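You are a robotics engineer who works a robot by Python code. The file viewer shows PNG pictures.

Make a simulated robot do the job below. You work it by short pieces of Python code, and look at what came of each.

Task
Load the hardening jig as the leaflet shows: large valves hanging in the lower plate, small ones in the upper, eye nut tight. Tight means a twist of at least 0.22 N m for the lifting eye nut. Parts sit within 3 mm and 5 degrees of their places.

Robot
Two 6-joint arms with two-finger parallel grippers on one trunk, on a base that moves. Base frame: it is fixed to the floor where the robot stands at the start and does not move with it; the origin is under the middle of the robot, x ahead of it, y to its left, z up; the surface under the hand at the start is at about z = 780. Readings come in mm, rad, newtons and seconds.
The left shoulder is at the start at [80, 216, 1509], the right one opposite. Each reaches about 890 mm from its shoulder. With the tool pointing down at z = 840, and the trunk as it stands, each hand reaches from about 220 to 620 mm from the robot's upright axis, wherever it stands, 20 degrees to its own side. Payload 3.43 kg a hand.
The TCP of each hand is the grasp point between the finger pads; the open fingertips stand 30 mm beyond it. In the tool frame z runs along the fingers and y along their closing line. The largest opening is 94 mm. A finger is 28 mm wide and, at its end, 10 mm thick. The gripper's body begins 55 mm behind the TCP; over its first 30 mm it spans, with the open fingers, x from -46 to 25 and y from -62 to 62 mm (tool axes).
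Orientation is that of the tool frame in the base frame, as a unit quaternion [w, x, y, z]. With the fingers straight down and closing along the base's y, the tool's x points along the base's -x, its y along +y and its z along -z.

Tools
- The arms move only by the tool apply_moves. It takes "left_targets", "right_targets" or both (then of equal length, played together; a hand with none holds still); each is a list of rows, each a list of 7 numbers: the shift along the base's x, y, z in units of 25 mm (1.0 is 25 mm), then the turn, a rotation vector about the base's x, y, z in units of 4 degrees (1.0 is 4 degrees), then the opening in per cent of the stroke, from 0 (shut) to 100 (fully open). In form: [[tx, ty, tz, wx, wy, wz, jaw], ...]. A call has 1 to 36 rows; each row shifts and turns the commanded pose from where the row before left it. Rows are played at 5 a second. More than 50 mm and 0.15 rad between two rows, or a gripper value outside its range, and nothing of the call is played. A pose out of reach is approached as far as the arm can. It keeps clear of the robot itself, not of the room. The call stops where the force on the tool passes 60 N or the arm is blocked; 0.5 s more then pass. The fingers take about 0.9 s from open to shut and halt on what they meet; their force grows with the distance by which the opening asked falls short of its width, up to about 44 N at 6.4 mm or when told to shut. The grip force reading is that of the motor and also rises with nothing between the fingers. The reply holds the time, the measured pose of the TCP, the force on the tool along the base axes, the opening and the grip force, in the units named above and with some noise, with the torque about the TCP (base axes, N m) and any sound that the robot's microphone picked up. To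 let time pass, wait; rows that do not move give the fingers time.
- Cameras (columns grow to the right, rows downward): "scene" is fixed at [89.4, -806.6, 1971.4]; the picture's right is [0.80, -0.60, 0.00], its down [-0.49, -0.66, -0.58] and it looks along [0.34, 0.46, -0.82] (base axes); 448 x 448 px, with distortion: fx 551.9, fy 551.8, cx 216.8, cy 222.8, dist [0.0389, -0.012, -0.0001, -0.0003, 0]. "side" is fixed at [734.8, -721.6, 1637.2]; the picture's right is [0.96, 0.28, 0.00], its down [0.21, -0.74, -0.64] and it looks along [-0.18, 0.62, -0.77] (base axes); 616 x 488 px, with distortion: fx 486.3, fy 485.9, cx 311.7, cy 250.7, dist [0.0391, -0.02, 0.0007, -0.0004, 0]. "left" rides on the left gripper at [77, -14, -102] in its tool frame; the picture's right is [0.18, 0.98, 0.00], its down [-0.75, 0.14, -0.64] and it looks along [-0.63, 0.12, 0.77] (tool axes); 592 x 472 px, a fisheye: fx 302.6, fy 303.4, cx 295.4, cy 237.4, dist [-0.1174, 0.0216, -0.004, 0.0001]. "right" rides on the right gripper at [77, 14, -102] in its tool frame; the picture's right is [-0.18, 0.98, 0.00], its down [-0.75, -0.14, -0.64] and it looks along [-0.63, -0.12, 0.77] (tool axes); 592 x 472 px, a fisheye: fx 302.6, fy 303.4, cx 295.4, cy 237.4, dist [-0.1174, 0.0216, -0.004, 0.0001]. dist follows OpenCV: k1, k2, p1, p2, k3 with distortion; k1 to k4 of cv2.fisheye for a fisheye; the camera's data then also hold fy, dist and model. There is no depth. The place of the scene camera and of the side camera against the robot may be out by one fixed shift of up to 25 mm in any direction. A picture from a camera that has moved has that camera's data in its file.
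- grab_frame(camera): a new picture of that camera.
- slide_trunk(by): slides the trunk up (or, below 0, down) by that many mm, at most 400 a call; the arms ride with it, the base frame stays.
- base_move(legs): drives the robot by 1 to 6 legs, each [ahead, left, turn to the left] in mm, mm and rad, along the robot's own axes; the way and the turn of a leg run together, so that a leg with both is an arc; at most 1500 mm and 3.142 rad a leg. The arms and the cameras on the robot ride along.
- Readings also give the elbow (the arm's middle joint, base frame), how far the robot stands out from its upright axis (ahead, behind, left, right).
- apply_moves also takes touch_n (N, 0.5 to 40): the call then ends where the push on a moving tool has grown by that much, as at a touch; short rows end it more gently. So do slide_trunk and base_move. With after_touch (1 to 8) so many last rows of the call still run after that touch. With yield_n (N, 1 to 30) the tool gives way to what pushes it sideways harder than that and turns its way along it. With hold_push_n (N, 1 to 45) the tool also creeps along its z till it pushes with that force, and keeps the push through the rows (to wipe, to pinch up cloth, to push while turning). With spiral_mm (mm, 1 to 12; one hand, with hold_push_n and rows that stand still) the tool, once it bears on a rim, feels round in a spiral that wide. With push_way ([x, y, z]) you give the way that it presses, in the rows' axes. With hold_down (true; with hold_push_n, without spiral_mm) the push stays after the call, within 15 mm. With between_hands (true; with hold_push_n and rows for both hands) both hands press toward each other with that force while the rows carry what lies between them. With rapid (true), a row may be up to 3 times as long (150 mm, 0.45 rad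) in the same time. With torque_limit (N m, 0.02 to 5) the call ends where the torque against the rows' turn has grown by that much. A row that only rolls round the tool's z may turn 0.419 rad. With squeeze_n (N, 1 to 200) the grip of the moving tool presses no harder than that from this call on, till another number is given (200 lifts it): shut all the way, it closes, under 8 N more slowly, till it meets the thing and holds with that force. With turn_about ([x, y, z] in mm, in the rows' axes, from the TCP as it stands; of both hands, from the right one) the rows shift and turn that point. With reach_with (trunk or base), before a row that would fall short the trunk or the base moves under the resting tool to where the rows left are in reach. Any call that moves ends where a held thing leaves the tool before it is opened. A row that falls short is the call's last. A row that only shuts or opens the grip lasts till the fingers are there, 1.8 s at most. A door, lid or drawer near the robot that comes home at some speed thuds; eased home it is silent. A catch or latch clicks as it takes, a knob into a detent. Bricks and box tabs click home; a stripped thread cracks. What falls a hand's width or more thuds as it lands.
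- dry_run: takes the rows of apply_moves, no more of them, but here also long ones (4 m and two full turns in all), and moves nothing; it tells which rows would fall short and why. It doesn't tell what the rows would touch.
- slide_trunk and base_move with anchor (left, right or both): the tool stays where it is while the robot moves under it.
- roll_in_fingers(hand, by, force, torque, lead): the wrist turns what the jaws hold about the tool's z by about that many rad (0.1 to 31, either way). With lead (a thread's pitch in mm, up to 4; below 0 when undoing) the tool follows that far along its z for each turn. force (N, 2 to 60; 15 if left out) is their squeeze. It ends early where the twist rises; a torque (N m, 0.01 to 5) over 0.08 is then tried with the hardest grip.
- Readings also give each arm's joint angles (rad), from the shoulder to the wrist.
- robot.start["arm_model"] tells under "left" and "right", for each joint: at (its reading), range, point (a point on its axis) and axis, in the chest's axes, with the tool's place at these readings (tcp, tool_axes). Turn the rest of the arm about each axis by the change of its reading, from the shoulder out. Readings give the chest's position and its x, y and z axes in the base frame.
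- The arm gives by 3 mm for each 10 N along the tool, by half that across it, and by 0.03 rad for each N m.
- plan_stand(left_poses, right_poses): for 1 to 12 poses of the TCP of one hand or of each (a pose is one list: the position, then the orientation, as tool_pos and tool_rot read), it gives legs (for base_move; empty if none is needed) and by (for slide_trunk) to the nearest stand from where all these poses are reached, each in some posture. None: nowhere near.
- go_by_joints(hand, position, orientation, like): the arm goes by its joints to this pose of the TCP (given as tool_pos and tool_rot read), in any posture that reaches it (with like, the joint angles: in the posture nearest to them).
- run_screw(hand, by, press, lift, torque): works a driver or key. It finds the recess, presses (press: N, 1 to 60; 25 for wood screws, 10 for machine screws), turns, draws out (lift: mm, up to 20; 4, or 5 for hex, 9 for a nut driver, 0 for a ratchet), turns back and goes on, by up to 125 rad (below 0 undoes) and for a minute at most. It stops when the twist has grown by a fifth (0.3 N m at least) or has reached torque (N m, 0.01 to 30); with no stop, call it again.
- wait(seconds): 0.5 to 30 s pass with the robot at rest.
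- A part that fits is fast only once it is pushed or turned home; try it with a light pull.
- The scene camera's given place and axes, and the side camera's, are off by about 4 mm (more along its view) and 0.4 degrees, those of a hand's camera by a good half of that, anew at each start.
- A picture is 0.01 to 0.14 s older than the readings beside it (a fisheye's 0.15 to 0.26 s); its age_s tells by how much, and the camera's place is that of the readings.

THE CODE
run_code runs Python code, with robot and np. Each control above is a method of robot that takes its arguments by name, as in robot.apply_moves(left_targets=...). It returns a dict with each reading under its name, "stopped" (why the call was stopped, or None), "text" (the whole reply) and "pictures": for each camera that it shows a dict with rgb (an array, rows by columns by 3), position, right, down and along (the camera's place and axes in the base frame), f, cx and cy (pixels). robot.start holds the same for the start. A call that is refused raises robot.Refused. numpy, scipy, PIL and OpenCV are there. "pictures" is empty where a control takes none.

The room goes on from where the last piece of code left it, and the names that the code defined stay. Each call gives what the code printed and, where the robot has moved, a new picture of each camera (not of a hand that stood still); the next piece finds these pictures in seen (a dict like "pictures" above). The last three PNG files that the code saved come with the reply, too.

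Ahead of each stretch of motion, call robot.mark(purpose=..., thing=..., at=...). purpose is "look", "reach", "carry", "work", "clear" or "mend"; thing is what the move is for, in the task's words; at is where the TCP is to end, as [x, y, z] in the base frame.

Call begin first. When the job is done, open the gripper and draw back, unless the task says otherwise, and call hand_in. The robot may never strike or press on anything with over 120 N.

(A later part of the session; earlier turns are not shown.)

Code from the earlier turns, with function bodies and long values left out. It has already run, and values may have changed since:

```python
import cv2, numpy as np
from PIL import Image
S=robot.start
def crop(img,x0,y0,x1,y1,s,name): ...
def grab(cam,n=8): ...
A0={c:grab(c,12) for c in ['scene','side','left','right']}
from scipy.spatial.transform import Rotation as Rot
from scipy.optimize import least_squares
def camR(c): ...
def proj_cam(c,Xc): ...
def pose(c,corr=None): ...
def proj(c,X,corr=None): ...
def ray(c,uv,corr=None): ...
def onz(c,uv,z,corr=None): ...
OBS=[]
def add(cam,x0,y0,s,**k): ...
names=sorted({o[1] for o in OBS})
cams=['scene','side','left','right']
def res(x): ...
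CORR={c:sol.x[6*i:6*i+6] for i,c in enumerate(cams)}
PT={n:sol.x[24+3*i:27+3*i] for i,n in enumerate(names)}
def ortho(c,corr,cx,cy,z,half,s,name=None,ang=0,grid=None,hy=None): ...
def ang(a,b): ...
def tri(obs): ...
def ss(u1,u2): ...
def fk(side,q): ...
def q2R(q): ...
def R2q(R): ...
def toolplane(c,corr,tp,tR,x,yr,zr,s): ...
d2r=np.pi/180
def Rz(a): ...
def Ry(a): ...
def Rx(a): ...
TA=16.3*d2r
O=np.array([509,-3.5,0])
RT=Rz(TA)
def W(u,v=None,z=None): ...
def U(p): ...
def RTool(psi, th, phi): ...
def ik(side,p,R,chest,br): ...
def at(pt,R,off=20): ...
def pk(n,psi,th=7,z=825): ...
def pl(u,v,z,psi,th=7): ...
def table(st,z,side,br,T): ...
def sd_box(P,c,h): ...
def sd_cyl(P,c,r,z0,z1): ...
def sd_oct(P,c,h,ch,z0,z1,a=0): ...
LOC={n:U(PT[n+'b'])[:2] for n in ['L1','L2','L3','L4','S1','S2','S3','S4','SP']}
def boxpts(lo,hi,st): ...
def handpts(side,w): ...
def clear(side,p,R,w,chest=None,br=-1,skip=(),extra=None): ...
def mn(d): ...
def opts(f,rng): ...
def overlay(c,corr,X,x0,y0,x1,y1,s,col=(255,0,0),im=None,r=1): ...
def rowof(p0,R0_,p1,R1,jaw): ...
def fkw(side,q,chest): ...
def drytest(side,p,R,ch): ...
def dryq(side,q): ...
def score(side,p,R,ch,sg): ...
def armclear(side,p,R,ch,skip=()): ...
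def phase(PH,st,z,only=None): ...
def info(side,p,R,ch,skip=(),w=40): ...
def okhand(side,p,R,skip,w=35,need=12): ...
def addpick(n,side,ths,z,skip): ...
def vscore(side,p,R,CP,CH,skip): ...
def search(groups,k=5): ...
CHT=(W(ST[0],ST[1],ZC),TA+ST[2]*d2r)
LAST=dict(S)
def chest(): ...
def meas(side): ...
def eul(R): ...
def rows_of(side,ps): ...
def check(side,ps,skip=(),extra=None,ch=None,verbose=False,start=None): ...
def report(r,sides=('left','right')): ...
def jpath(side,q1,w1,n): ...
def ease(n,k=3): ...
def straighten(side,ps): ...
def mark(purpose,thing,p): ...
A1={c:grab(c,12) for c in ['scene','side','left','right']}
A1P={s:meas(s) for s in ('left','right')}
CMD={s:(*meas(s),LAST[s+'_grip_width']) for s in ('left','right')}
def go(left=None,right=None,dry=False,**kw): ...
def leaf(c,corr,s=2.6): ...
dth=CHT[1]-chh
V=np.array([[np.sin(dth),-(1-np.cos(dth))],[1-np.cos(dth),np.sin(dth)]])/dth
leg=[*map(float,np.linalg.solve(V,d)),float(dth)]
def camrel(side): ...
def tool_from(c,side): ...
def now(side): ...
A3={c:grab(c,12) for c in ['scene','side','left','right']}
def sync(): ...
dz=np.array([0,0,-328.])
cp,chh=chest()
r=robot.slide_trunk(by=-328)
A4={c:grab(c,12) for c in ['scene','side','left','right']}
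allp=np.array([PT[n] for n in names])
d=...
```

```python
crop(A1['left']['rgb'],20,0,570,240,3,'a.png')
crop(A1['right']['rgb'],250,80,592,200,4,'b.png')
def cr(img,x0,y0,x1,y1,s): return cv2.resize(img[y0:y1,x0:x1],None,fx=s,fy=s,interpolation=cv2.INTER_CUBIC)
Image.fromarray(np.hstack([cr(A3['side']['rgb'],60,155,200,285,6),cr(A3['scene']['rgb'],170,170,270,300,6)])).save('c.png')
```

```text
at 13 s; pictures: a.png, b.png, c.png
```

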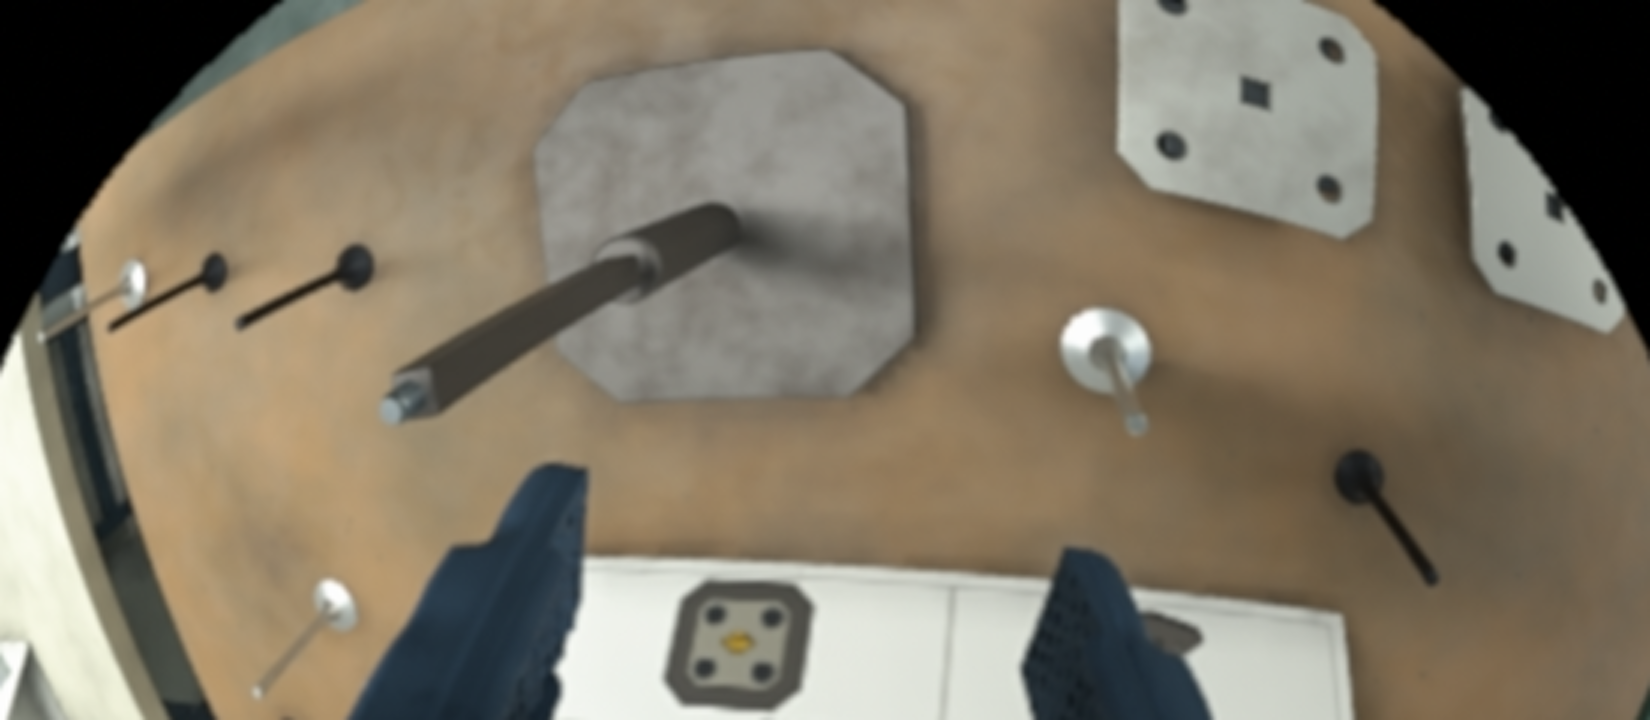

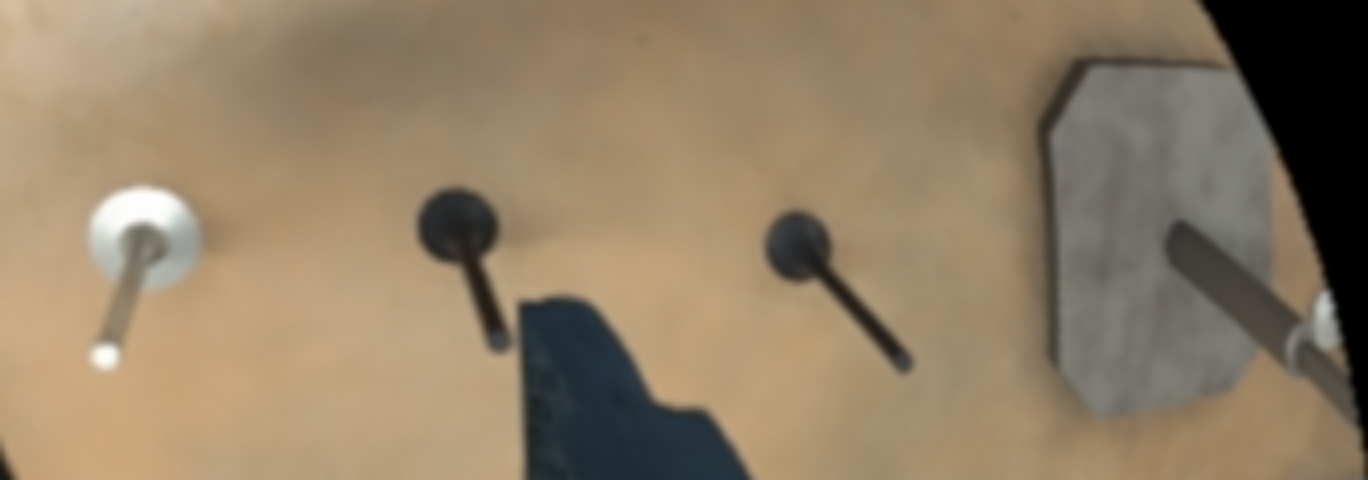

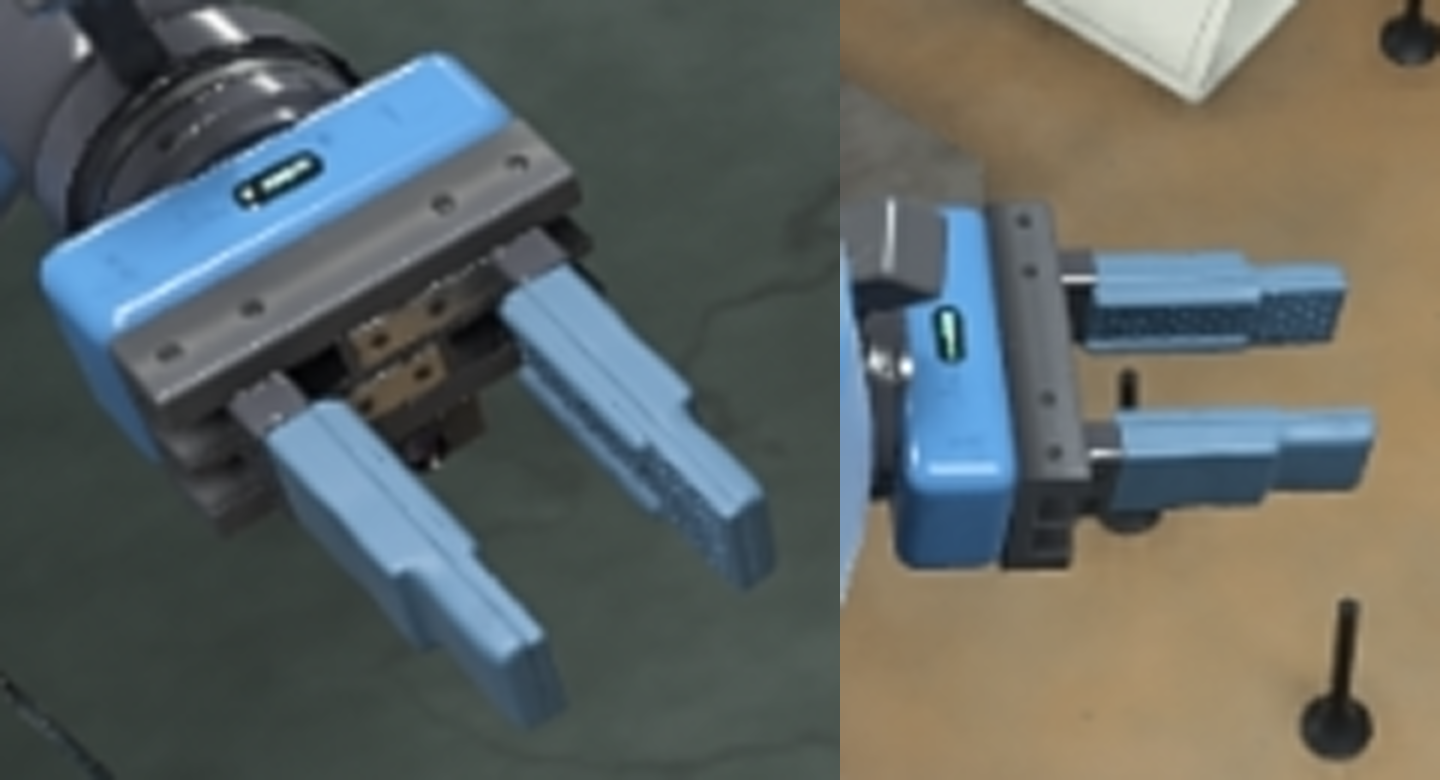

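```python
OB2=[((cam if cam in('scene','side') else cam+'0'),n,uv) for cam,n,uv in OBS if (cam,n) not in {('side','B5'),('scene','B1'),('right','B7'),('right','B4')} and n[:2]!='LF']
def add(view,x0,y0,s,**k):
    for n,(X,Y) in k.items(): OB2.append((view,n,np.array([x0+X/s-.5,y0+Y/s-.5])))
add('left1',20,0,3,top=(391,410),B7=(585,84),B8=(828,50),B1=(906,104),B2=(914,340),B3=(848,396),B4=(620,402),B6=(535,153),PAc=(1256,93),PAmp=(1331,50),PApm=(1172,145),PApp=(1329,188),PBpm=(1507,254),PBpp=(1600,291),L1b=(1106,350),L1t=(1136,424),S1b=(1359,476),S1t=(1432,578),S2b=(356,267),S2t=(241,324),S3b=(214,272),S3t=(112,327),L2b=(133,283),L2t=(43,338),L3b=(335,604),L3t=(257,692))
add('right1',250,80,4,L2b=(145,238),L2t=(105,355),S3b=(458,226),S3t=(499,341),S2b=(799,245),S2t=(904,363),B6=(1049,133),B5=(1057,366))
add('left3',425,60,5,L1t=(245,270),L1b=(418,367),S1t=(57,572),S1b=(244,635),PAc=(558,702),PApm=(538,535),PAmm=(673,670),PApp=(450,730),PAmp=(565,881),PBc=(310,1148),PBpm=(313,992),PBmm=(412,1134),PBpp=(218,1160),PBmp=(299,1304),B1=(657,257))
add('left4',230,30,6,L1t=(166,132),S1t=(99,635),PAc=(502,577))
add('right4',0,80,4,L2t=(1123,53),L2b=(1213,448),S3t=(563,340),S2t=(91,738),S2b=(352,991),S4t=(78,465),S4b=(182,621),L3t=(296,262),L3b=(401,455),L4t=(262,257),SPt=(470,59))
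GO=[]
def addg(view,tv,x0,y0,s,**k):
    for n,v in k.items(): GO.append((view,tv,n,np.array([x0+v[0]/s-.5,y0+v[1]/s-.5]),v[2] if len(v)>2 else 0))
addg('side','right3',60,155,6,p2=(170,352),p1=(252,307),m1=(443,203),m2=(516,163),fm=(738,512,40.1),fp=(541,632,40.1))
addg('scene','right3',170,170,6,m2=(183,219),m1=(190,271),p1=(208,398),p2=(214,453),fm=(505,289,40.1),fp=(533,412,40.1))
def blob(img,u,v,r):
    g=img.astype(float).mean(2)
    for k in range(3):
        yy,xx=np.mgrid[int(v)-r-3:int(v)+r+4,int(u)-r-3:int(u)+r+4]; d=np.hypot(xx-u,yy-v); p=g[yy,xx]; ring=(d>r)&(d<r+2.5)
        co=np.linalg.lstsq(np.c_[xx[ring],yy[ring],np.ones(ring.sum())],p[ring],rcond=None)[0]; bg=co[0]*xx+co[1]*yy+co[2]
        w=np.clip((bg-p)/bg-.08,0,.25)*(d<r); u,v=(w*xx).sum()/w.sum(),(w*yy).sum()/w.sum()
    return u+.5,v+.5
addg('right0','right0',0,0,1,**{n:blob(A3['right']['rgb'],*p) for n,p in dict(m2=(136,329,9),m1=(190,330,11),p1=(378,314,12),p2=(451,298,11)).items()})
addg('left0','left0',0,0,1,**{n:blob(A0['left']['rgb'],*p) for n,p in dict(m2=(143,291,11),m1=(213,305,12),p1=(394,322,11),p2=(447,322,9)).items()})
addg('right0','right0',0,80,4,fm=(993,381,40.1),fp=(1338,325,40.1)); addg('right0','right0',250,40,4,fp=(555,460,94)); addg('right0','right0',250,80,4,fp=(520,302,85.1))
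addg('left0','left0',140,0,6,fm=(375,930,94)); addg('left0','left0',20,0,3,fm=(588,468,80.2),fp=(1065,549,80.2)); addg('left0','left0',230,30,6,fm=(317,803,12.9),fp=(497,841,12.9))
def avgpose(ps): return np.mean([p for p,R in ps],0),Rot.from_matrix([R for p,R in ps]).mean().as_matrix()
TP={}
for s in ('left','right'):
    TP[s+'0']=(*avgpose([tool_from(A0[s],s),(np.array(S[s+'_tool_pos']),q2R(S[s+'_tool_rot']))]),.6)
    TP[s+'1']=(*avgpose([tool_from(A1[s],s),A1P[s]]),.6)
    TP[s+'4']=(*avgpose([tool_from(A4[s],s),meas(s),fkw(s,np.array(LAST[s+'_joint angles']),chest())]),.5)
TP['left3']=(*avgpose([tool_from(A3['left'],'left'),(W(-229.86,238.29,1150.4),RTool(-3.49,.27,90.2))]),.6)
TP['right3']=(*avgpose([tool_from(A3['right'],'right'),(W(-160.9,-367.82,1188.3),RTool(-45.3,7.97,.03))]),.6)
def handcam(side,p,R,c=None):
    t,Rc=camrel(side); M=R@Rc; c=dict(c or A0[side]); c.update(position=p+R@t,right=M[:,0],down=M[:,1],along=M[:,2]); return c
def BA(odo=.01):
    global names,PT,CORR,GP
    names=sorted({o[1] for o in OB2}); tv=sorted(TP); nt=len(tv); idx={n:i for i,n in enumerate(names)}
    byv={}
    for v,n,uv in OB2: byv.setdefault(v,[]).append((idx[n],*uv))
    byv={v:np.array(a) for v,a in byv.items()}
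    def res(x,dbg=False):
        C=x[:24].reshape(4,6); g=x[24:31]; od=x[31:34]; T=x[34:34+6*nt].reshape(-1,6); X=x[34+6*nt:].reshape(-1,3); r=[]
        tp={v:(TP[v][0]+T[i,:3],Rot.from_rotvec(T[i,3:]).as_matrix()@TP[v][1]) for i,v in enumerate(tv)}
        for v in tv:
            if v[-1] in '01' and not v[-2].isdigit(): tp[v]=(Rz(od[2])@(tp[v][0]-O)+O+[od[0],od[1],0],Rz(od[2])@tp[v][1])
        cm={'scene':(A0['scene'],C[0]),'side':(A0['side'],C[1])}
        for v in tv: s='left' if v[0]=='l' else 'right'; cm[v]=(handcam(s,*tp[v]),C[cams.index(s)])
        for v,a in byv.items():
            e=proj(cm[v][0],X[a[:,0].astype(int)],cm[v][1])-a[:,1:]; r+=list(e.ravel()/.35)
            if dbg: print(v,'rms %.2f'%np.sqrt((e**2).mean()),[(names[int(i)],x_.round(1)) for i,x_ in zip(a[:,0],e) if abs(x_).max()>.7])
        for v,t,n,uv,w in GO:
            sg=1 if 'p' in n else -1
            L=np.array([g[4],sg*(w/2+g[6]),g[5]]) if n[0]=='f' else np.array([g[0],sg*g[int(n[1])],g[3]])
            e=proj(cm[v][0],tp[t][0]+tp[t][1]@L,cm[v][1])[0]-uv; r+=list(e/(.7 if n[0]=='f' else .5))
            if dbg and abs(e).max()>.8: print(v,n,e)
        r+=[(g[5]-29.7)/.7,g[6]/.3,od[0]/odo,od[1]/odo,od[2]*500/odo]
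        for i in range(4): r+=list(C[i,:3]/(15 if i<2 else 2.2))+list(C[i,3:]/np.radians(.4 if i<2 else .25))
        for i,v in enumerate(tv): r+=list(T[i,:3]/TP[v][2])+list(T[i,3:]/np.radians(.06))
        for v in ['L1','L2','L3','L4','S1','S2','S3','S4','SP']: r+=list((X[idx[v+'t']]-X[idx[v+'b']])[:2]/.2)
        for grp in ([a+b+'t' for a in 'LS' for b in '1234'],[a+b+'b' for a in 'LS' for b in '1234'],['B%d'%i for i in range(1,9)],[n for n in names if n[0]=='P']):
            z=np.array([X[idx[n],2] for n in grp]); r+=list((z-z.mean())/.2)
        return np.array(r)
    x0=np.r_[np.concatenate([CORR[c] for c in cams]),22,20,37,-63,12,30,0,np.zeros(3+6*nt),np.concatenate([PT[n] for n in names])]
    sol=least_squares(res,x0,loss='soft_l1',f_scale=1.5,x_scale='jac',max_nfev=25)
    CORR={c:sol.x[6*i:6*i+6] for i,c in enumerate(cams)}; X=sol.x[34+6*nt:].reshape(-1,3); PT={**PT,**{n:X[i] for i,n in enumerate(names)}}; GP=sol.x[24:31]
    res(sol.x,True); print('cost',sol.cost,'grip',GP,'odo',sol.x[31:33],np.degrees(sol.x[33]))
    for c in cams: print(c,CORR[c][:3],np.degrees(CORR[c][3:]))
    print({v:sol.x[34+6*i:37+6*i].round(1).tolist() for i,v in enumerate(tv)})
BA(5); BA(.01)
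for n in ['top','PAc','PBc','L1t','L2t','L3t','L4t','S1t','S2t','S3t','S4t','L1b','SPt','B1']: print(n,U(PT[n]))
```

```text
side rms 0.19 []
scene rms 0.16 []
left0 rms 0.19 []
right0 rms 0.18 []
left1 rms 0.27 [('B6', array([-0.2, -0.9]))]
right1 rms 0.21 []
left3 rms 0.43 [('L1t', array([-2.1, -0.9]))]
left4 rms 0.34 []
right4 rms 0.26 [('L3b', array([ 1. , -0.1]))]
side fm [-1.94  0.63]
left0 fm [-0.43  1.34]
cost 87.18854659705897 grip [ 24.89  21.62  39.41 -64.44  14.15  29.41   1.06] odo [-0.23 -0.28] 0.01689168359968472
scene [ 21.28 -13.55   3.55] [-0.22 -0.22 -0.26]
side [14.16  3.9  -3.05] [-0.    0.11 -0.04]
left [ 1.04 -0.97 -2.6 ] [-0.14  0.1   0.16]
right [-0.37 -1.97  1.15] [-0.24  0.3  -0.07]
{'left0': [-0.2, -0.0, 0.7], 'left1': [-0.7, -0.3, -0.4], 'left3': [-0.0, 0.0, 0.0], 'left4': [0.0, 0.1, -0.4], 'right0': [0.3, 0.6, -0.1], 'right1': [0.6, -0.2, 0.0], 'right3': [0.5, -0.0, -0.0], 'right4': [-0.3, -0.1, 0.2]}
side rms 0.19 []
scene rms 0.16 []
left0 rms 0.19 []
right0 rms 0.18 []
left1 rms 0.27 [('B6', array([-0.2, -0.9]))]
right1 rms 0.21 []
left3 rms 0.43 [('L1t', array([-2.1, -0.9]))]
left4 rms 0.35 []
right4 rms 0.26 [('L3b', array([ 1. , -0.1]))]
side fm [-1.94  0.63]
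left0 fm [-0.39  1.35]
cost 87.35116679286301 grip [ 24.9   21.61  39.39 -64.41  14.17  29.42   1.05] odo [-0. -0.] 2.1123133529750343e-06
scene [ 21.29 -13.49   3.73] [-0.21 -0.21 -0.25]
side [14.    3.88 -2.99] [ 0.    0.13 -0.04]
left [ 1.05 -0.99 -2.55] [-0.14  0.09  0.16]
right [-0.37 -2.    1.19] [-0.24  0.3  -0.07]
{'left0': [-0.3, -0.1, 0.8], 'left1': [-0.8, -0.3, -0.4], 'left3': [-0.0, 0.1, 0.0], 'left4': [0.0, 0.1, -0.4], 'right0': [0.2, 0.5, -0.1], 'right1': [0.6, -0.3, 0.0], 'right3': [0.5, 0.0, -0.0], 'right4': [-0.3, 0.0, 0.2]}
top [  -0.67    0.85 1024.91]
PAc [-82.42 230.94 805.13]
PBc [-83.37 401.13 805.15]
L1t [ 55.64 170.78 878.85]
L2t [ -73.65 -451.23  878.98]
L3t [ 210.65 -302.09  878.93]
L4t [ 291.44 -286.65  878.92]
S1t [ 99.06 307.37 879.04]
S2t [ -14.89 -212.33  878.89]
S3t [ -48.25 -343.46  878.85]
S4t [ 268.52 -162.56  878.91]
L1b [ 55.65 170.68 781.61]
SPt [ 336.13 -418.01  889.52]
B1 [-56.21  86.19 792.34]
at 13 s; pictures: none, as the robot has not moved
```

```python
def planeview(c,corr,o,ex,ey,xr,yr,s,grid=5,gam=.6):
    x,y=np.meshgrid(np.arange(xr[0],xr[1],1/s)+.5/s,np.arange(yr[1],yr[0],-1/s)-.5/s)
    m=proj(c,o+x.reshape(-1,1)*ex+y.reshape(-1,1)*ey,corr).reshape(*x.shape,2).astype(np.float32)
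    src=c['avg'].astype(np.float32) if 'avg' in c else c['rgb'].astype(np.float32)
    im=np.clip(cv2.remap(src,m[...,0],m[...,1],cv2.INTER_CUBIC),0,255); im=(255*(im/255.)**gam).astype(np.uint8); o_=im.copy()
    if grid:
        for g in np.arange(-200,201,grid):
            col=(255,0,0) if g==0 else (0,255,255)
            cv2.line(o_,(int((g-xr[0])*s),0),(int((g-xr[0])*s),9999),col,1); cv2.line(o_,(0,int((yr[1]-g)*s)),(9999,int((yr[1]-g)*s)),col,1)
    return cv2.addWeighted(im,.7,o_,.3,0)
EZ=np.array([0,0,1.])
def plate_ang(n):
    H=np.array([PT[n+k][:2]-PT[n+'c'][:2] for k in ('pp','mp','mm','pm')]); a=np.arctan2(H[:,1],H[:,0])-np.radians([45,135,225,315])
    return np.degrees(np.angle(np.exp(1j*a).sum())-TA),np.linalg.norm(H,axis=1).mean(),U(np.mean([PT[n+k] for k in ('pp','mp','mm','pm','c')],0))
print(plate_ang('PA'),plate_ang('PB'),[ang('B1','B2'),ang('B6','B5'),ang('B7','B8')-90,ang('B4','B3')-90,ang('B8','B3'),ang('B7','B4')],U(np.mean([PT['B%d'%i] for i in range(1,9)],0)))
aA,_,cA=plate_ang('PA'); RA_=Rz(TA+aA*d2r); c=handcam('left',TP['left4'][0]+[0,.1,-.4],TP['left4'][1],A4['left'])
# block's near right bottom corner, plate's corner
print('block corner',(onz(c,[(230+779/6-.5,30+416/6-.5)],779,CORR['left'])[0]-W(cA))@RA_)
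Image.fromarray(np.vstack([planeview(c,CORR['left'],W(cA[0],cA[1],800)+RA_@[-d,0,0],-RA_[:,1],EZ,(-20,75),(-30,15),10) for d in (58,38)])).save('a.png')
Image.fromarray(np.vstack([planeview(A4['side'],CORR['side'],W(*plate_ang(n)[2][:2],800)+Rz(TA+plate_ang(n)[0]*d2r)@[0,-38,0],Rz(TA+plate_ang(n)[0]*d2r)[:,0],EZ,(-70,70),(-40,15),6) for n in ('PA','PB')])).save('b.png')
c=handcam('right',TP['right4'][0]+[-.3,0,.2],TP['right4'][1],A4['right']); ims=[]
for n in ('L2','S2'):
    d=PT[n+'t']-c['position']; e=np.cross(d,EZ); e/=np.linalg.norm(e); ims.append(planeview(c,CORR['right'],np.array([*PT[n+'t'][:2],779]),e,EZ,(-25,25),(-20,110),8,gam=1))
Image.fromarray(np.hstack(ims)).save('c.png')
```

```text
(np.float64(-2.714731917552468), np.float64(50.814435804237185), array([-82.56, 231.13, 805.15])) (np.float64(4.157638201389925), np.float64(50.81948488117326), array([-83.37, 401.27, 805.16])) [np.float64(16.177356634593647), np.float64(15.984520749557886), np.float64(16.520076141552593), np.float64(16.568426695104932), np.float64(16.62177176135475), np.float64(16.29005001293808)] [ -1.08   1.61 792.33]
block corner [-29.37 -39.91 -26.15]
at 13 s; pictures: a.png, b.png, c.png
```

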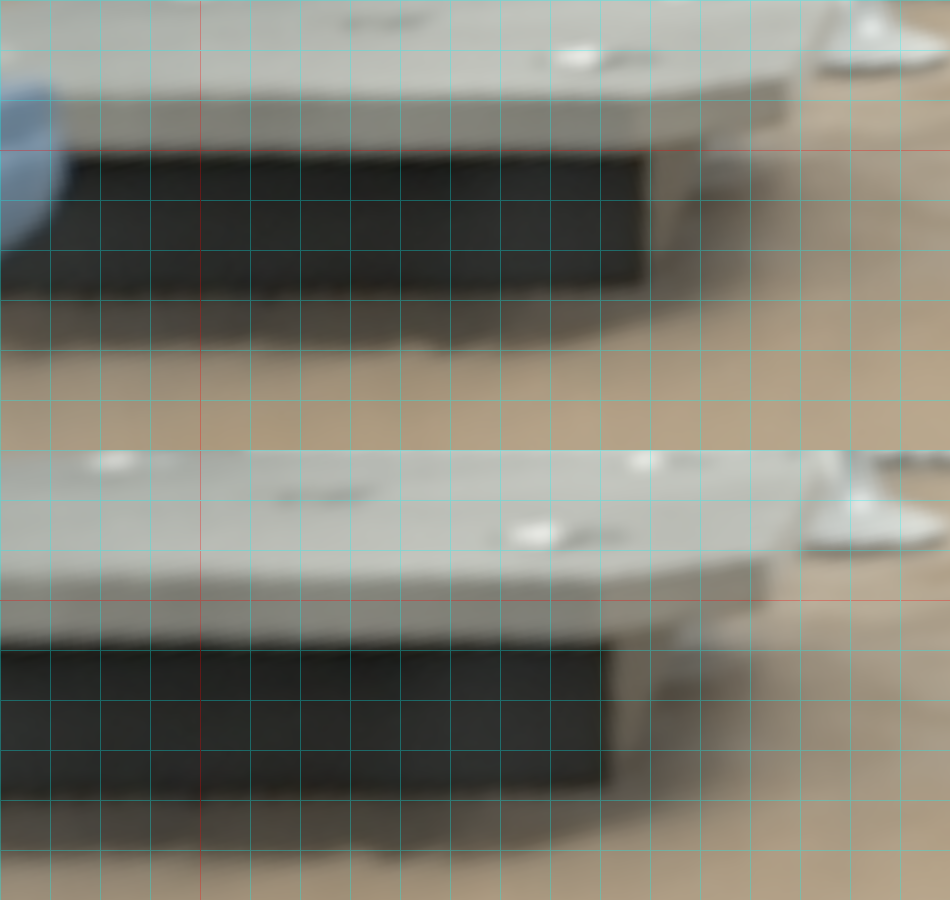

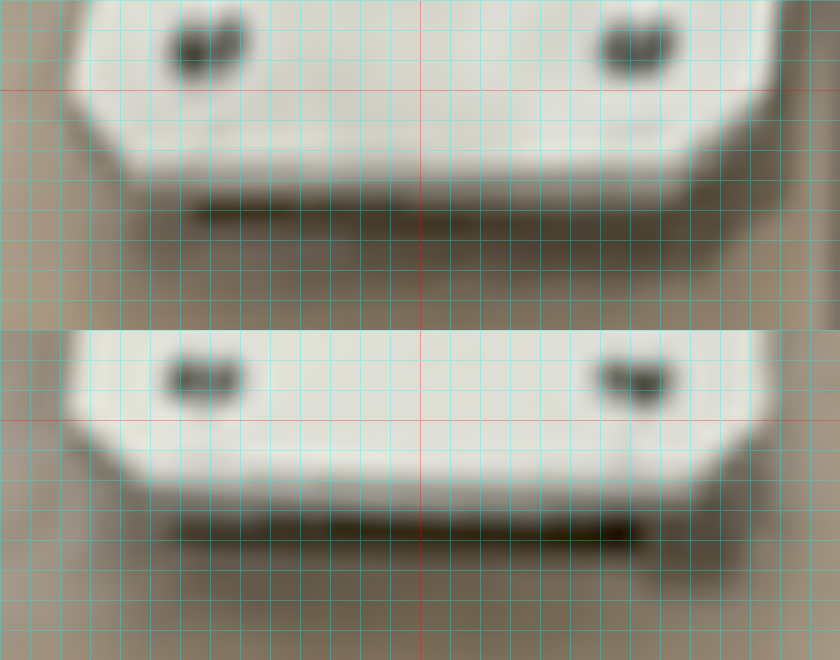

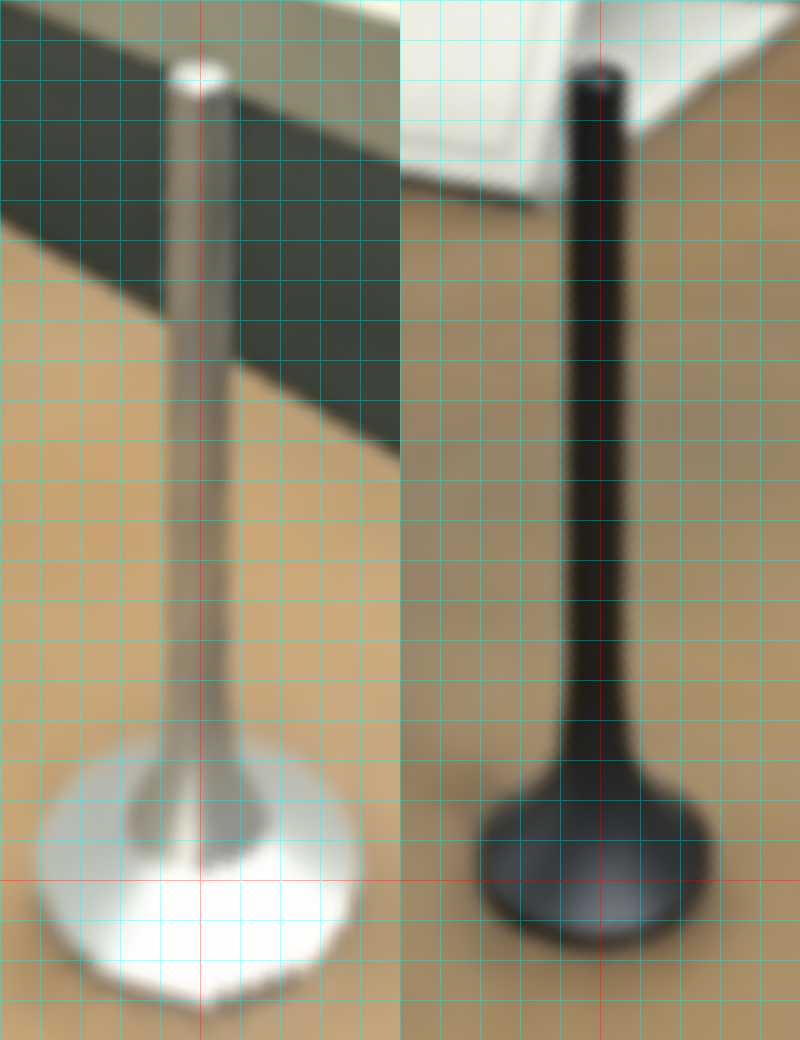

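```python
ZT=779.3
for n in LOC: LOC[n]=U((PT[n+'b']+PT[n+'t'])/2)[:2]
for s in ('left','right'): CMD[s]=(TP[s+'4'][0].copy(),TP[s+'4'][1],CMD[s][2])
CHS=[np.array([*W(-601.09,-231.71,0)[:2],1508.5,TA+17.18*d2r]),np.array([*chest()[0][:2],chest()[0][2]+328,chest()[1]])]; FKR={'left':[],'right':[]}
def chest():
    m=np.mean(CHS,0); return np.array([m[0],m[1],m[2]-LAST['trunk travel left (down, up)'][1]]),m[3]
def fknow(side): return fkw(side,np.array(LAST[side+'_joint angles']),chest())
def best(side): return avgpose([now(side),meas(side),fknow(side),fknow(side)])
def report(r,sides=('left','right')):
    LAST.update({k:v for k,v in r.items() if k!='pictures'})
    a=LAST['chest axes'][0]; CHS.append(np.array([*(np.array(LAST['chest position'])+[0,0,LAST['trunk travel left (down, up)'][1]]),np.arctan2(a[1],a[0])]))
    extra=[l for l in r['text'].split('\n') if not l.startswith(('left_','right_','clock','trunk travel','robot x','stands out','chest','left joints','right joints'))]
    print('t',r.get('clock'),'stopped',r['stopped'],extra,'trunk',LAST['trunk travel left (down, up)'][1])
    for s in sides:
        p,R=best(s); FKR[s].append(RT.T@((now(s)[0]+meas(s)[0])/2-fknow(s)[0]))
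        print(' ',s,U(p),eul(R),'err',RT.T@(p-CMD[s][0]),np.degrees(RT.T@Rot.from_matrix(R@CMD[s][1].T).as_rotvec()),'rd-fk',FKR[s][-1].round(1),'\n    w',r[s+'_grip_width'],'gf',r[s+'_finger_force'],'F',RT.T@r[s+'_force'],'T',RT.T@r[s+'_torque'])
def path(side,wps,blend=1.5,start=None):
    # wps: (rows, [u,v,z], [psi,th,phi] or None, jaw mm or None); corners are blended; ends exactly on the last
    p0,R0_,w0=start or CMD[side]; e=eul(R0_); K=[np.r_[U(p0),e,w0]]; T=[0.]
    for n,p,a,w in wps:
        K.append(np.r_[K[-1][:3] if p is None else p,K[-1][3:6] if a is None else a,K[-1][6] if w is None else w]); T.append(T[-1]+n)
    K=np.array(K); first=[i for i,x in enumerate(wps) if x[2] is not None]
    if first: K[:first[0]+1,5]+=360*np.round((K[first[0]+1,5]-K[0,5])/360)
    N=int(np.ceil(T[-1]+blend-1e-6)); sc=(T[-1]+blend)/N; out=[]
    for i in range(1,N+1):
        tt=i*sc-np.linspace(0,blend,15); k=np.array([np.interp(tt,T,K[:,j]).mean() for j in range(7)])
        out.append((W(k[:3]),RTool(*k[3:6]),k[6]))
    return out
def steps(side,ps):
    r=np.array(rows_of(side,ps)); print('   max step %.1f mm %.3f rad'%(np.linalg.norm(r[:,:3],axis=1).max()*25,np.linalg.norm(r[:,3:6],axis=1).max()*4*d2r))
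eA=np.array([np.cos(aA*d2r),np.sin(aA*d2r),0]); gA=np.array([cA[0],cA[1],802.4])-72*eA
pL=path('left',[(2.5,gA-36*eA,[aA,0,90],None),(4,gA,None,None)])
check('left',pL,verbose=True); steps('left',pL)
mark('reach','lower plate',W(gA)); r=go(pL)
def hc(side,n=8):
    c=grab(side,n); return handcam(side,*best(side),c)
c=hc('left'); 
Image.fromarray(np.vstack([planeview(c,CORR['left'],W(cA[0],cA[1],800)+RA_@[-d,0,0],-RA_[:,1],EZ,(-45,75),(-30,25),8) for d in (58,40)])).save('a.png')
```

```text
0 [-224.  238.  821.] [-3.  0. 90.] 13 [ 41.  -9. 106.  86. -61.   8.]
1 [-210.  237.  813.] [-3.  0. 90.] 13 [ 38.  -8. 104.  86. -59.   7.]
2 [-195.  237.  805.] [-3.  0. 90.] 13 [ 36.  -7. 101.  87. -56.   6.]
3 [-184.  236.  802.] [-3. -0. 90.] 13 [ 34.  -6. 100.  87. -54.   5.]
4 [-175.  235.  802.] [-3. -0. 90.] 13 [ 33.  -5.  99.  87. -53.   5.]
5 [-166.  235.  802.] [-3. -0. 90.] 13 [ 31.  -4.  98.  87. -51.   5.]
6 [-158.  235.  802.] [-3. -0. 90.] 13 [ 30.  -3.  97.  87. -50.   5.]
7 [-154.  235.  802.] [-3. -0. 90.] 13 [ 30.  -3.  97.  87. -50.   5.]
left 8 rows; min [ 30.  -9.  97.  86. -61.   5.] max [ 41.  -3. 106.  87. -50.   8.] step [2. 1. 3. 1. 3. 1.] D 468 507 j2m 6
   hand [('table', 2, 3), ('PA', 3, 5), ('RA', 4, 7)] arm []
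   max step 17.0 mm 0.005 rad
t 15.0 stopped None [] trunk 328.0
  left [-155.73  234.67  802.34] [-3.01  0.13 90.31] err [-1.26  0.14 -0.06] [ 0.32  0.12 -0.29] rd-fk [ 1.2 -1.8 -1.3] 
    w 12.9 gf 0.0 F [-0.64  1.02 -0.4 ] T [0.03 0.01 0.02]
at 15 s; pictures: scene, left, side, a.png
```

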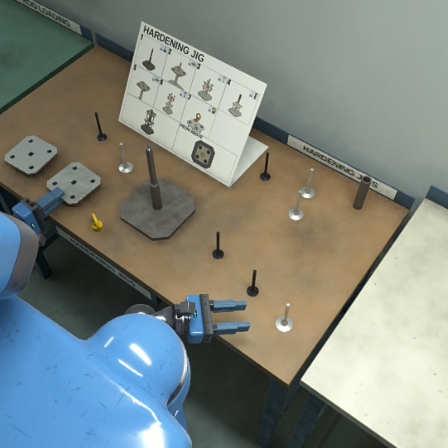

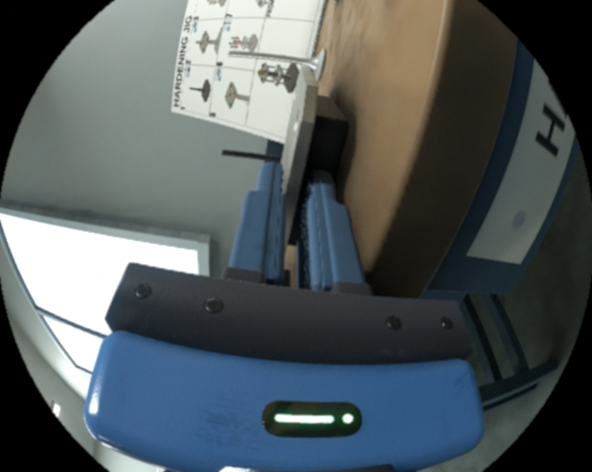

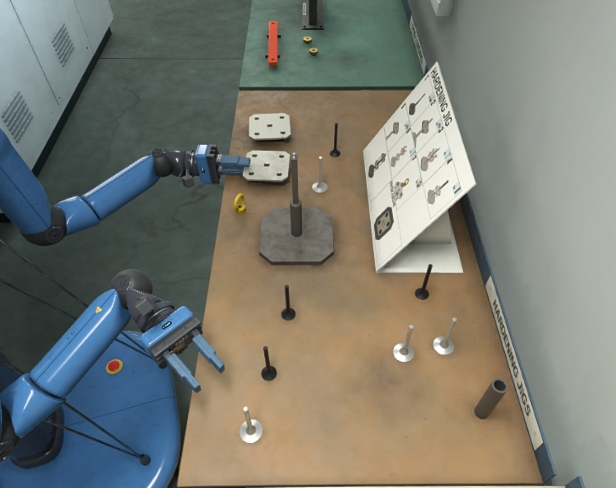

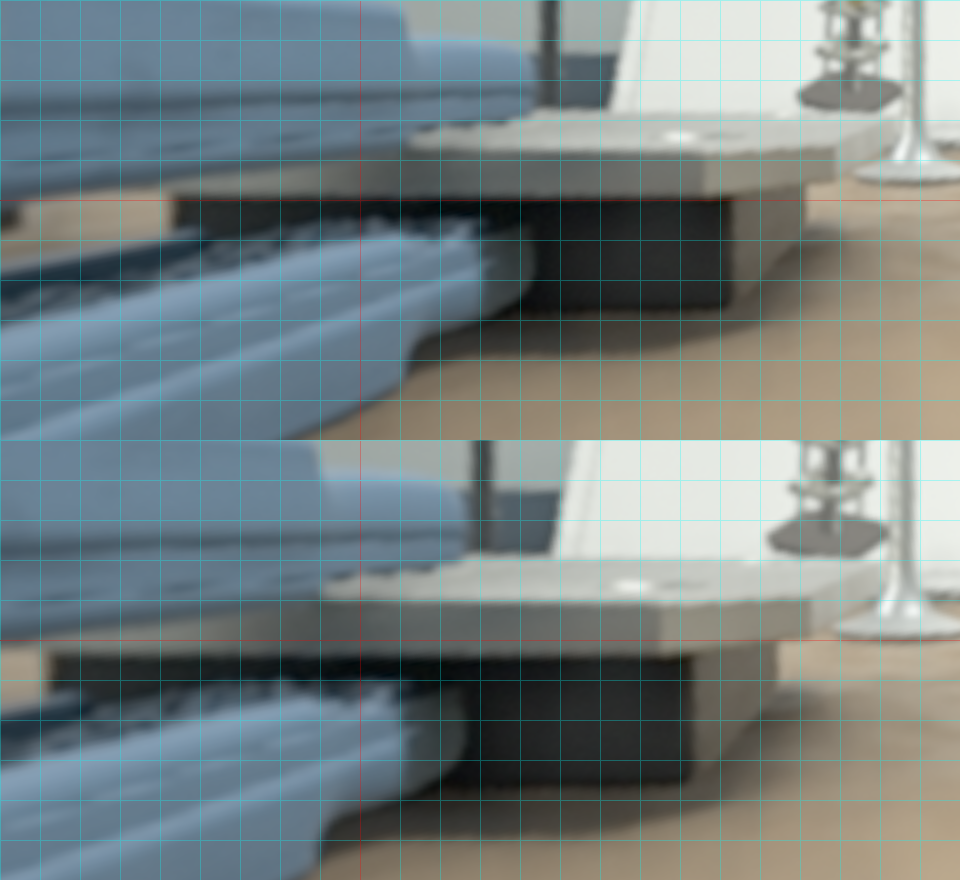

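```python
def shift(side,d,w=None,base=None):
    p,R,w0=base or CMD[side]; return (p+RT@np.array(d,float),R,w0 if w is None else w)
a=shift('left',2*eA); 
mark('reach','lower plate',a[0]); r=go([a,(a[0],a[1],0),(a[0],a[1],0)])
assert 2<r['left_grip_width']<8 and r['left_finger_force']>30
GRIP0=best('left')
mark('carry','lower plate',W(-71,1,894))
r=go([shift('left',[0,0,z]) for z in (3,10,20,28)])
B={c:grab(c,10) for c in ('scene','side')}; c=hc('left')
Image.fromarray(planeview(c,CORR['left'],W(cA[0],cA[1],828)+RA_@[-58,0,0],-RA_[:,1],EZ,(-45,75),(-30,25),8)).save('a.png')
```

```text
t 16.1 stopped None [] trunk 328.0
  left [-153.14  235.05  803.58] [-2.98 -0.14 89.89] err [-0.66  0.61  1.18] [-0.12 -0.13 -0.26] rd-fk [ 2.1 -1.3  0.3] 
    w 5.9 gf 44.2 F [-0.51 -0.68  4.2 ] T [ 0.04  0.09 -0.02]
t 17.5 stopped None [] trunk 328.0
  left [-153.52  234.36  828.03] [-2.96  0.34 89.78] err [-1.04 -0.08 -2.37] [-0.2   0.35 -0.25] rd-fk [ 1.  -0.6 -2.5] 
    w 5.9 gf 44.5 F [-0.29  0.08 -5.9 ] T [-0.02  0.41 -0.02]
at 17 s; pictures: scene, left, side, a.png
```

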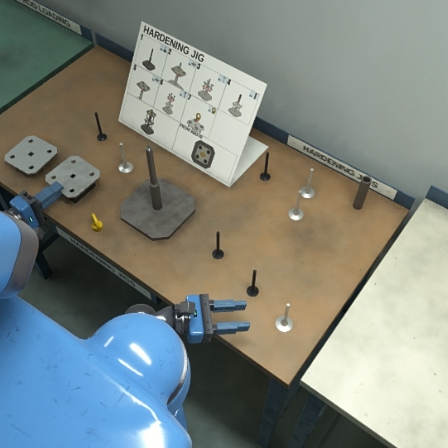

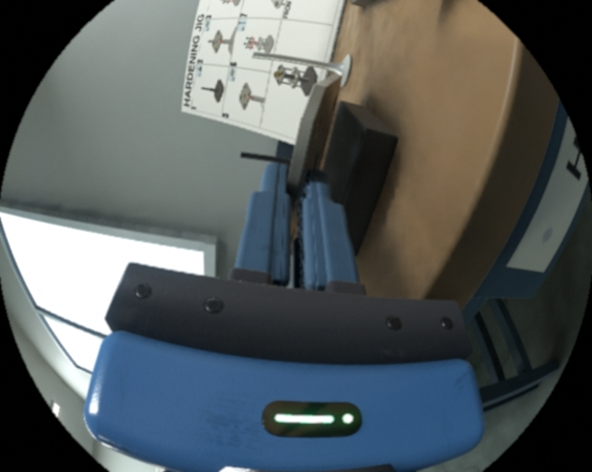

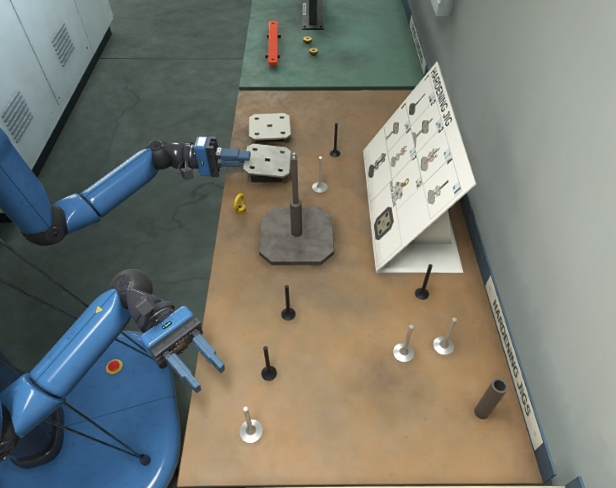

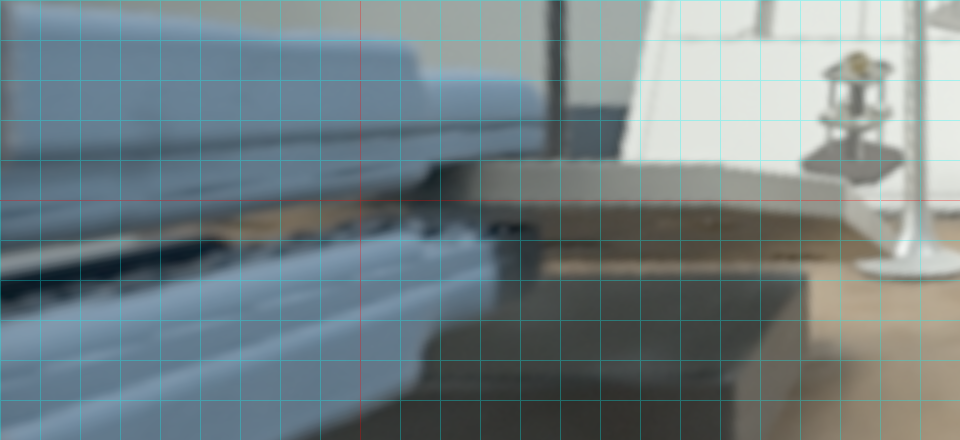

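```python
from scipy.ndimage import map_coordinates, gaussian_filter1d
HP=58.; CHM=14.
OCT=np.array([(HP,HP-CHM),(HP-CHM,HP),(-HP+CHM,HP),(-HP,HP-CHM),(-HP,-HP+CHM),(-HP+CHM,-HP),(HP-CHM,-HP),(HP,-HP+CHM)])
def outline(st=4,z=0):
    P=[];N=[]
    for a,b in zip(OCT,np.roll(OCT,-1,0)):
        L=np.linalg.norm(b-a); t=(b-a)/L
        for s in np.linspace(4,L-4,int((L-8)/st)+1): P.append([*(a+t*s),z]); N.append([t[1],-t[0],0])
    return np.array(P),np.array(N)
HOLES=np.array([(0,0,0),(36,36,0),(-36,36,0),(-36,-36,0),(36,-36,0.)])
def samp(c,uv,chn=None):
    a=c['avg']; g=a[...,2]*.6+a[...,1]*.4 if chn is None else a@chn
    return map_coordinates(g,[uv[...,1],uv[...,0]],order=3,mode='nearest')
def plate_pts():
    a=np.linspace(0,2*np.pi,14,endpoint=False)
    return np.vstack([outline()[0]]+[h+np.c_[6*np.cos(a),6*np.sin(a),0*a] for h in HOLES[1:]]+[boxpts((-7,-7,0),(7,7,0),3.5)[np.abs(boxpts((-7,-7,0),(7,7,0),3.5)).max(1)>6.9]])
def fitplate(B,p,R,mask=None,rngs=(5,3,2,1.5),prior=None):
    P,N=outline()
    if mask is not None: k=mask(P); P,N=P[k],N[k]
    for rg in rngs:
        M=[]
        for cn in B:
            c=B[cn]; uv=proj(c,P@R.T+p,CORR[cn]); t=proj(c,(P+np.cross(EZ,N))@R.T+p,CORR[cn])-uv; n=np.c_[t[:,1],-t[:,0]]; n/=np.linalg.norm(n,axis=1,keepdims=True)
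            n*=np.sign(((proj(c,(P+N)@R.T+p,CORR[cn])-uv)*n).sum(1))[:,None]
            s=np.arange(-rg-.5,rg+.51,.1); I=samp(c,uv[:,None]+s[None,:,None]*n[:,None]); Gd=-gaussian_filter1d(I,4,axis=1,order=1,mode='nearest')[:,5:-5]*10
            j=Gd.argmax(1); ok=(Gd.max(1)>12)&(j>0)&(j<Gd.shape[1]-1); M.append((cn,ok,uv+s[5:-5][j][:,None]*n,n))
        def res(x):
            R1=Rot.from_rotvec(x[3:6]).as_matrix()@R
            return np.concatenate([(((proj(B[cn],P@R1.T+p+x[:3],CORR[cn])-e)*n).sum(1)+x[6+i])[ok] for i,(cn,ok,e,n) in enumerate(M)])
        so=least_squares(res,np.zeros(6+len(B)),loss='cauchy',f_scale=.3*rg/1.5); p=p+so.x[:3]; R=Rot.from_rotvec(so.x[3:6]).as_matrix()@R
    print('plate top centre',U(p),'rot(u,v,z)',np.degrees(Rot.from_matrix(RT.T@R).as_rotvec()),'n',len(so.fun),'mad %.2f'%np.median(np.abs(so.fun)),'grow',so.x[6:])
    return p,R
def show(B,X,ctr,half=42,s=8,name='a.png',r=1):
    ims=[]
    for cn in B:
        u,v=proj(B[cn],ctr,CORR[cn])[0].round().astype(int); H,Wd=B[cn]['rgb'].shape[:2]; u=int(np.clip(u,half,Wd-half)); v=int(np.clip(v,half,H-half))
        ims.append(overlay(B[cn],CORR[cn],X,u-half,v-half,u+half,v+half,s,r=r))
    im=np.hstack(ims)
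    if name: Image.fromarray(im).save(name)
    return im
F4={c:A4[c] for c in ('scene','side')}
pa,Ra=fitplate(F4,W(cA),RA_); aB,_,cB=plate_ang('PB'); pb,Rb=fitplate(F4,W(cB),Rz(TA+aB*d2r)); print(cA,cB)
nof=lambda P:~((P[:,0]<-50)&(np.abs(P[:,1])<32))
pp,Rp=fitplate(B,W(cA)+[0,0,17],RA_@Ry(10*d2r),nof)
tp,tR=best('left'); print('in tool',(pp-tp)@tR)
show(B,plate_pts()@Rp.T+pp,pp);
```

```text
plate top centre [-82.48 230.77 804.54] rot(u,v,z) [ 0.63 -0.32 -2.49] n 192 mad 0.09 grow [ 0.03 -0.01]
plate top centre [-83.53 400.19 805.23] rot(u,v,z) [ 0.15 -0.12  4.1 ] n 192 mad 0.06 grow [ 0.04 -0.05]
[-82.56 231.13 805.15] [-83.37 401.27 805.16]
plate top centre [-78.4  231.48 826.93] rot(u,v,z) [ 0.5  -0.32 -1.22] n 137 mad 0.13 grow [ 0.1  -0.01]
in tool [-1.01  0.65 75.17]
at 17 s; pictures: a.png
```

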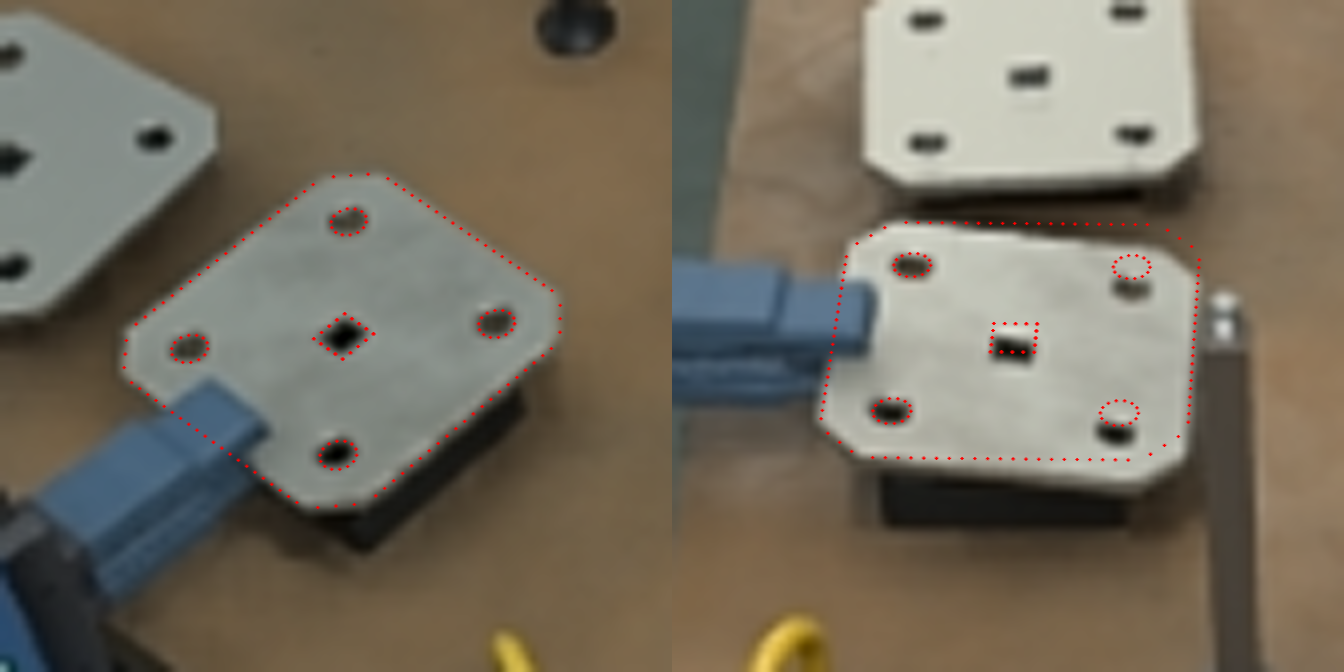

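```python
def holeblob(c,uv,r=4.2):
    g=c['avg'].mean(2); u,v=uv
    for k in range(6):
        yy,xx=np.mgrid[int(v)-9:int(v)+10,int(u)-9:int(u)+10]; d=np.hypot(xx-u,yy-v); p=g[yy,xx]; bg=np.median(p[(d>r)&(d<r+1.5)])
        w=np.clip((bg-p)/bg-.1,0,.4)*np.clip(r-d+.5,0,1)
        if w.sum()<.3: return None
        u,v=(w*xx).sum()/w.sum(),(w*yy).sum()/w.sum()
    return np.array([u,v])
def fitholes(B,p,R,use=None):
    for it in range(2):
        M=[(cn,h,holeblob(B[cn],proj(B[cn],p+R@h,CORR[cn])[0])) for cn in B for i,h in enumerate(HOLES) if use is None or i in use[cn]]; M=[m for m in M if m[2] is not None]
        res=lambda x:np.concatenate([proj(B[cn],p+x[:3]+Rot.from_rotvec(x[3:]).as_matrix()@R@h,CORR[cn])[0]-e for cn,h,e in M])
        so=least_squares(res,np.zeros(6),loss='soft_l1',f_scale=.3,x_scale=[1,1,1,.02,.02,.02]); p=p+so.x[:3]; R=Rot.from_rotvec(so.x[3:]).as_matrix()@R
    print('holes: centre',U(p),'rot(u,v,z)',np.degrees(Rot.from_matrix(RT.T@R).as_rotvec()),'n',len(M),'rms %.2f'%np.sqrt((so.fun**2).mean()))
    return p,R
fitholes(F4,W(cA),RA_); fitholes(F4,W(cB),Rz(TA+aB*d2r))
pp,Rp=fitholes(B,W(cA)+[0,0,17],RA_@Ry(10*d2r))
pe,Re=fitplate(B,pp,Rp,nof,rngs=(1.2,1.,1.))
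print('in tool',(pp-tp)@tR,(pe-tp)@tR)
show(B,plate_pts()@Rp.T+pp,pp)
X=np.vstack([outline(z=0)[0],outline(z=-6)[0]])@Rp.T+pp
Image.fromarray(overlay(c,CORR['left'],X,250,60,400,260,5,r=1.5)).save('b.png'); HC_lift=c
```

```text
holes: centre [-82.63 230.62 804.98] rot(u,v,z) [-0.07  0.13 -2.5 ] n 10 rms 0.09
holes: centre [-83.34 400.25 805.25] rot(u,v,z) [-0.02  0.13  4.16] n 10 rms 0.07
holes: centre [-78.9  232.21 823.09] rot(u,v,z) [-0.16  4.68 -1.5 ] n 10 rms 0.68
plate top centre [-78.91 234.15 820.03] rot(u,v,z) [ 1.27  6.18 -1.42] n 125 mad 0.16 grow [-0.13 -0.16]
in tool [-1.73  4.48 74.65] [-3.68  7.54 74.57]
at 17 s; pictures: a.png, b.png
```

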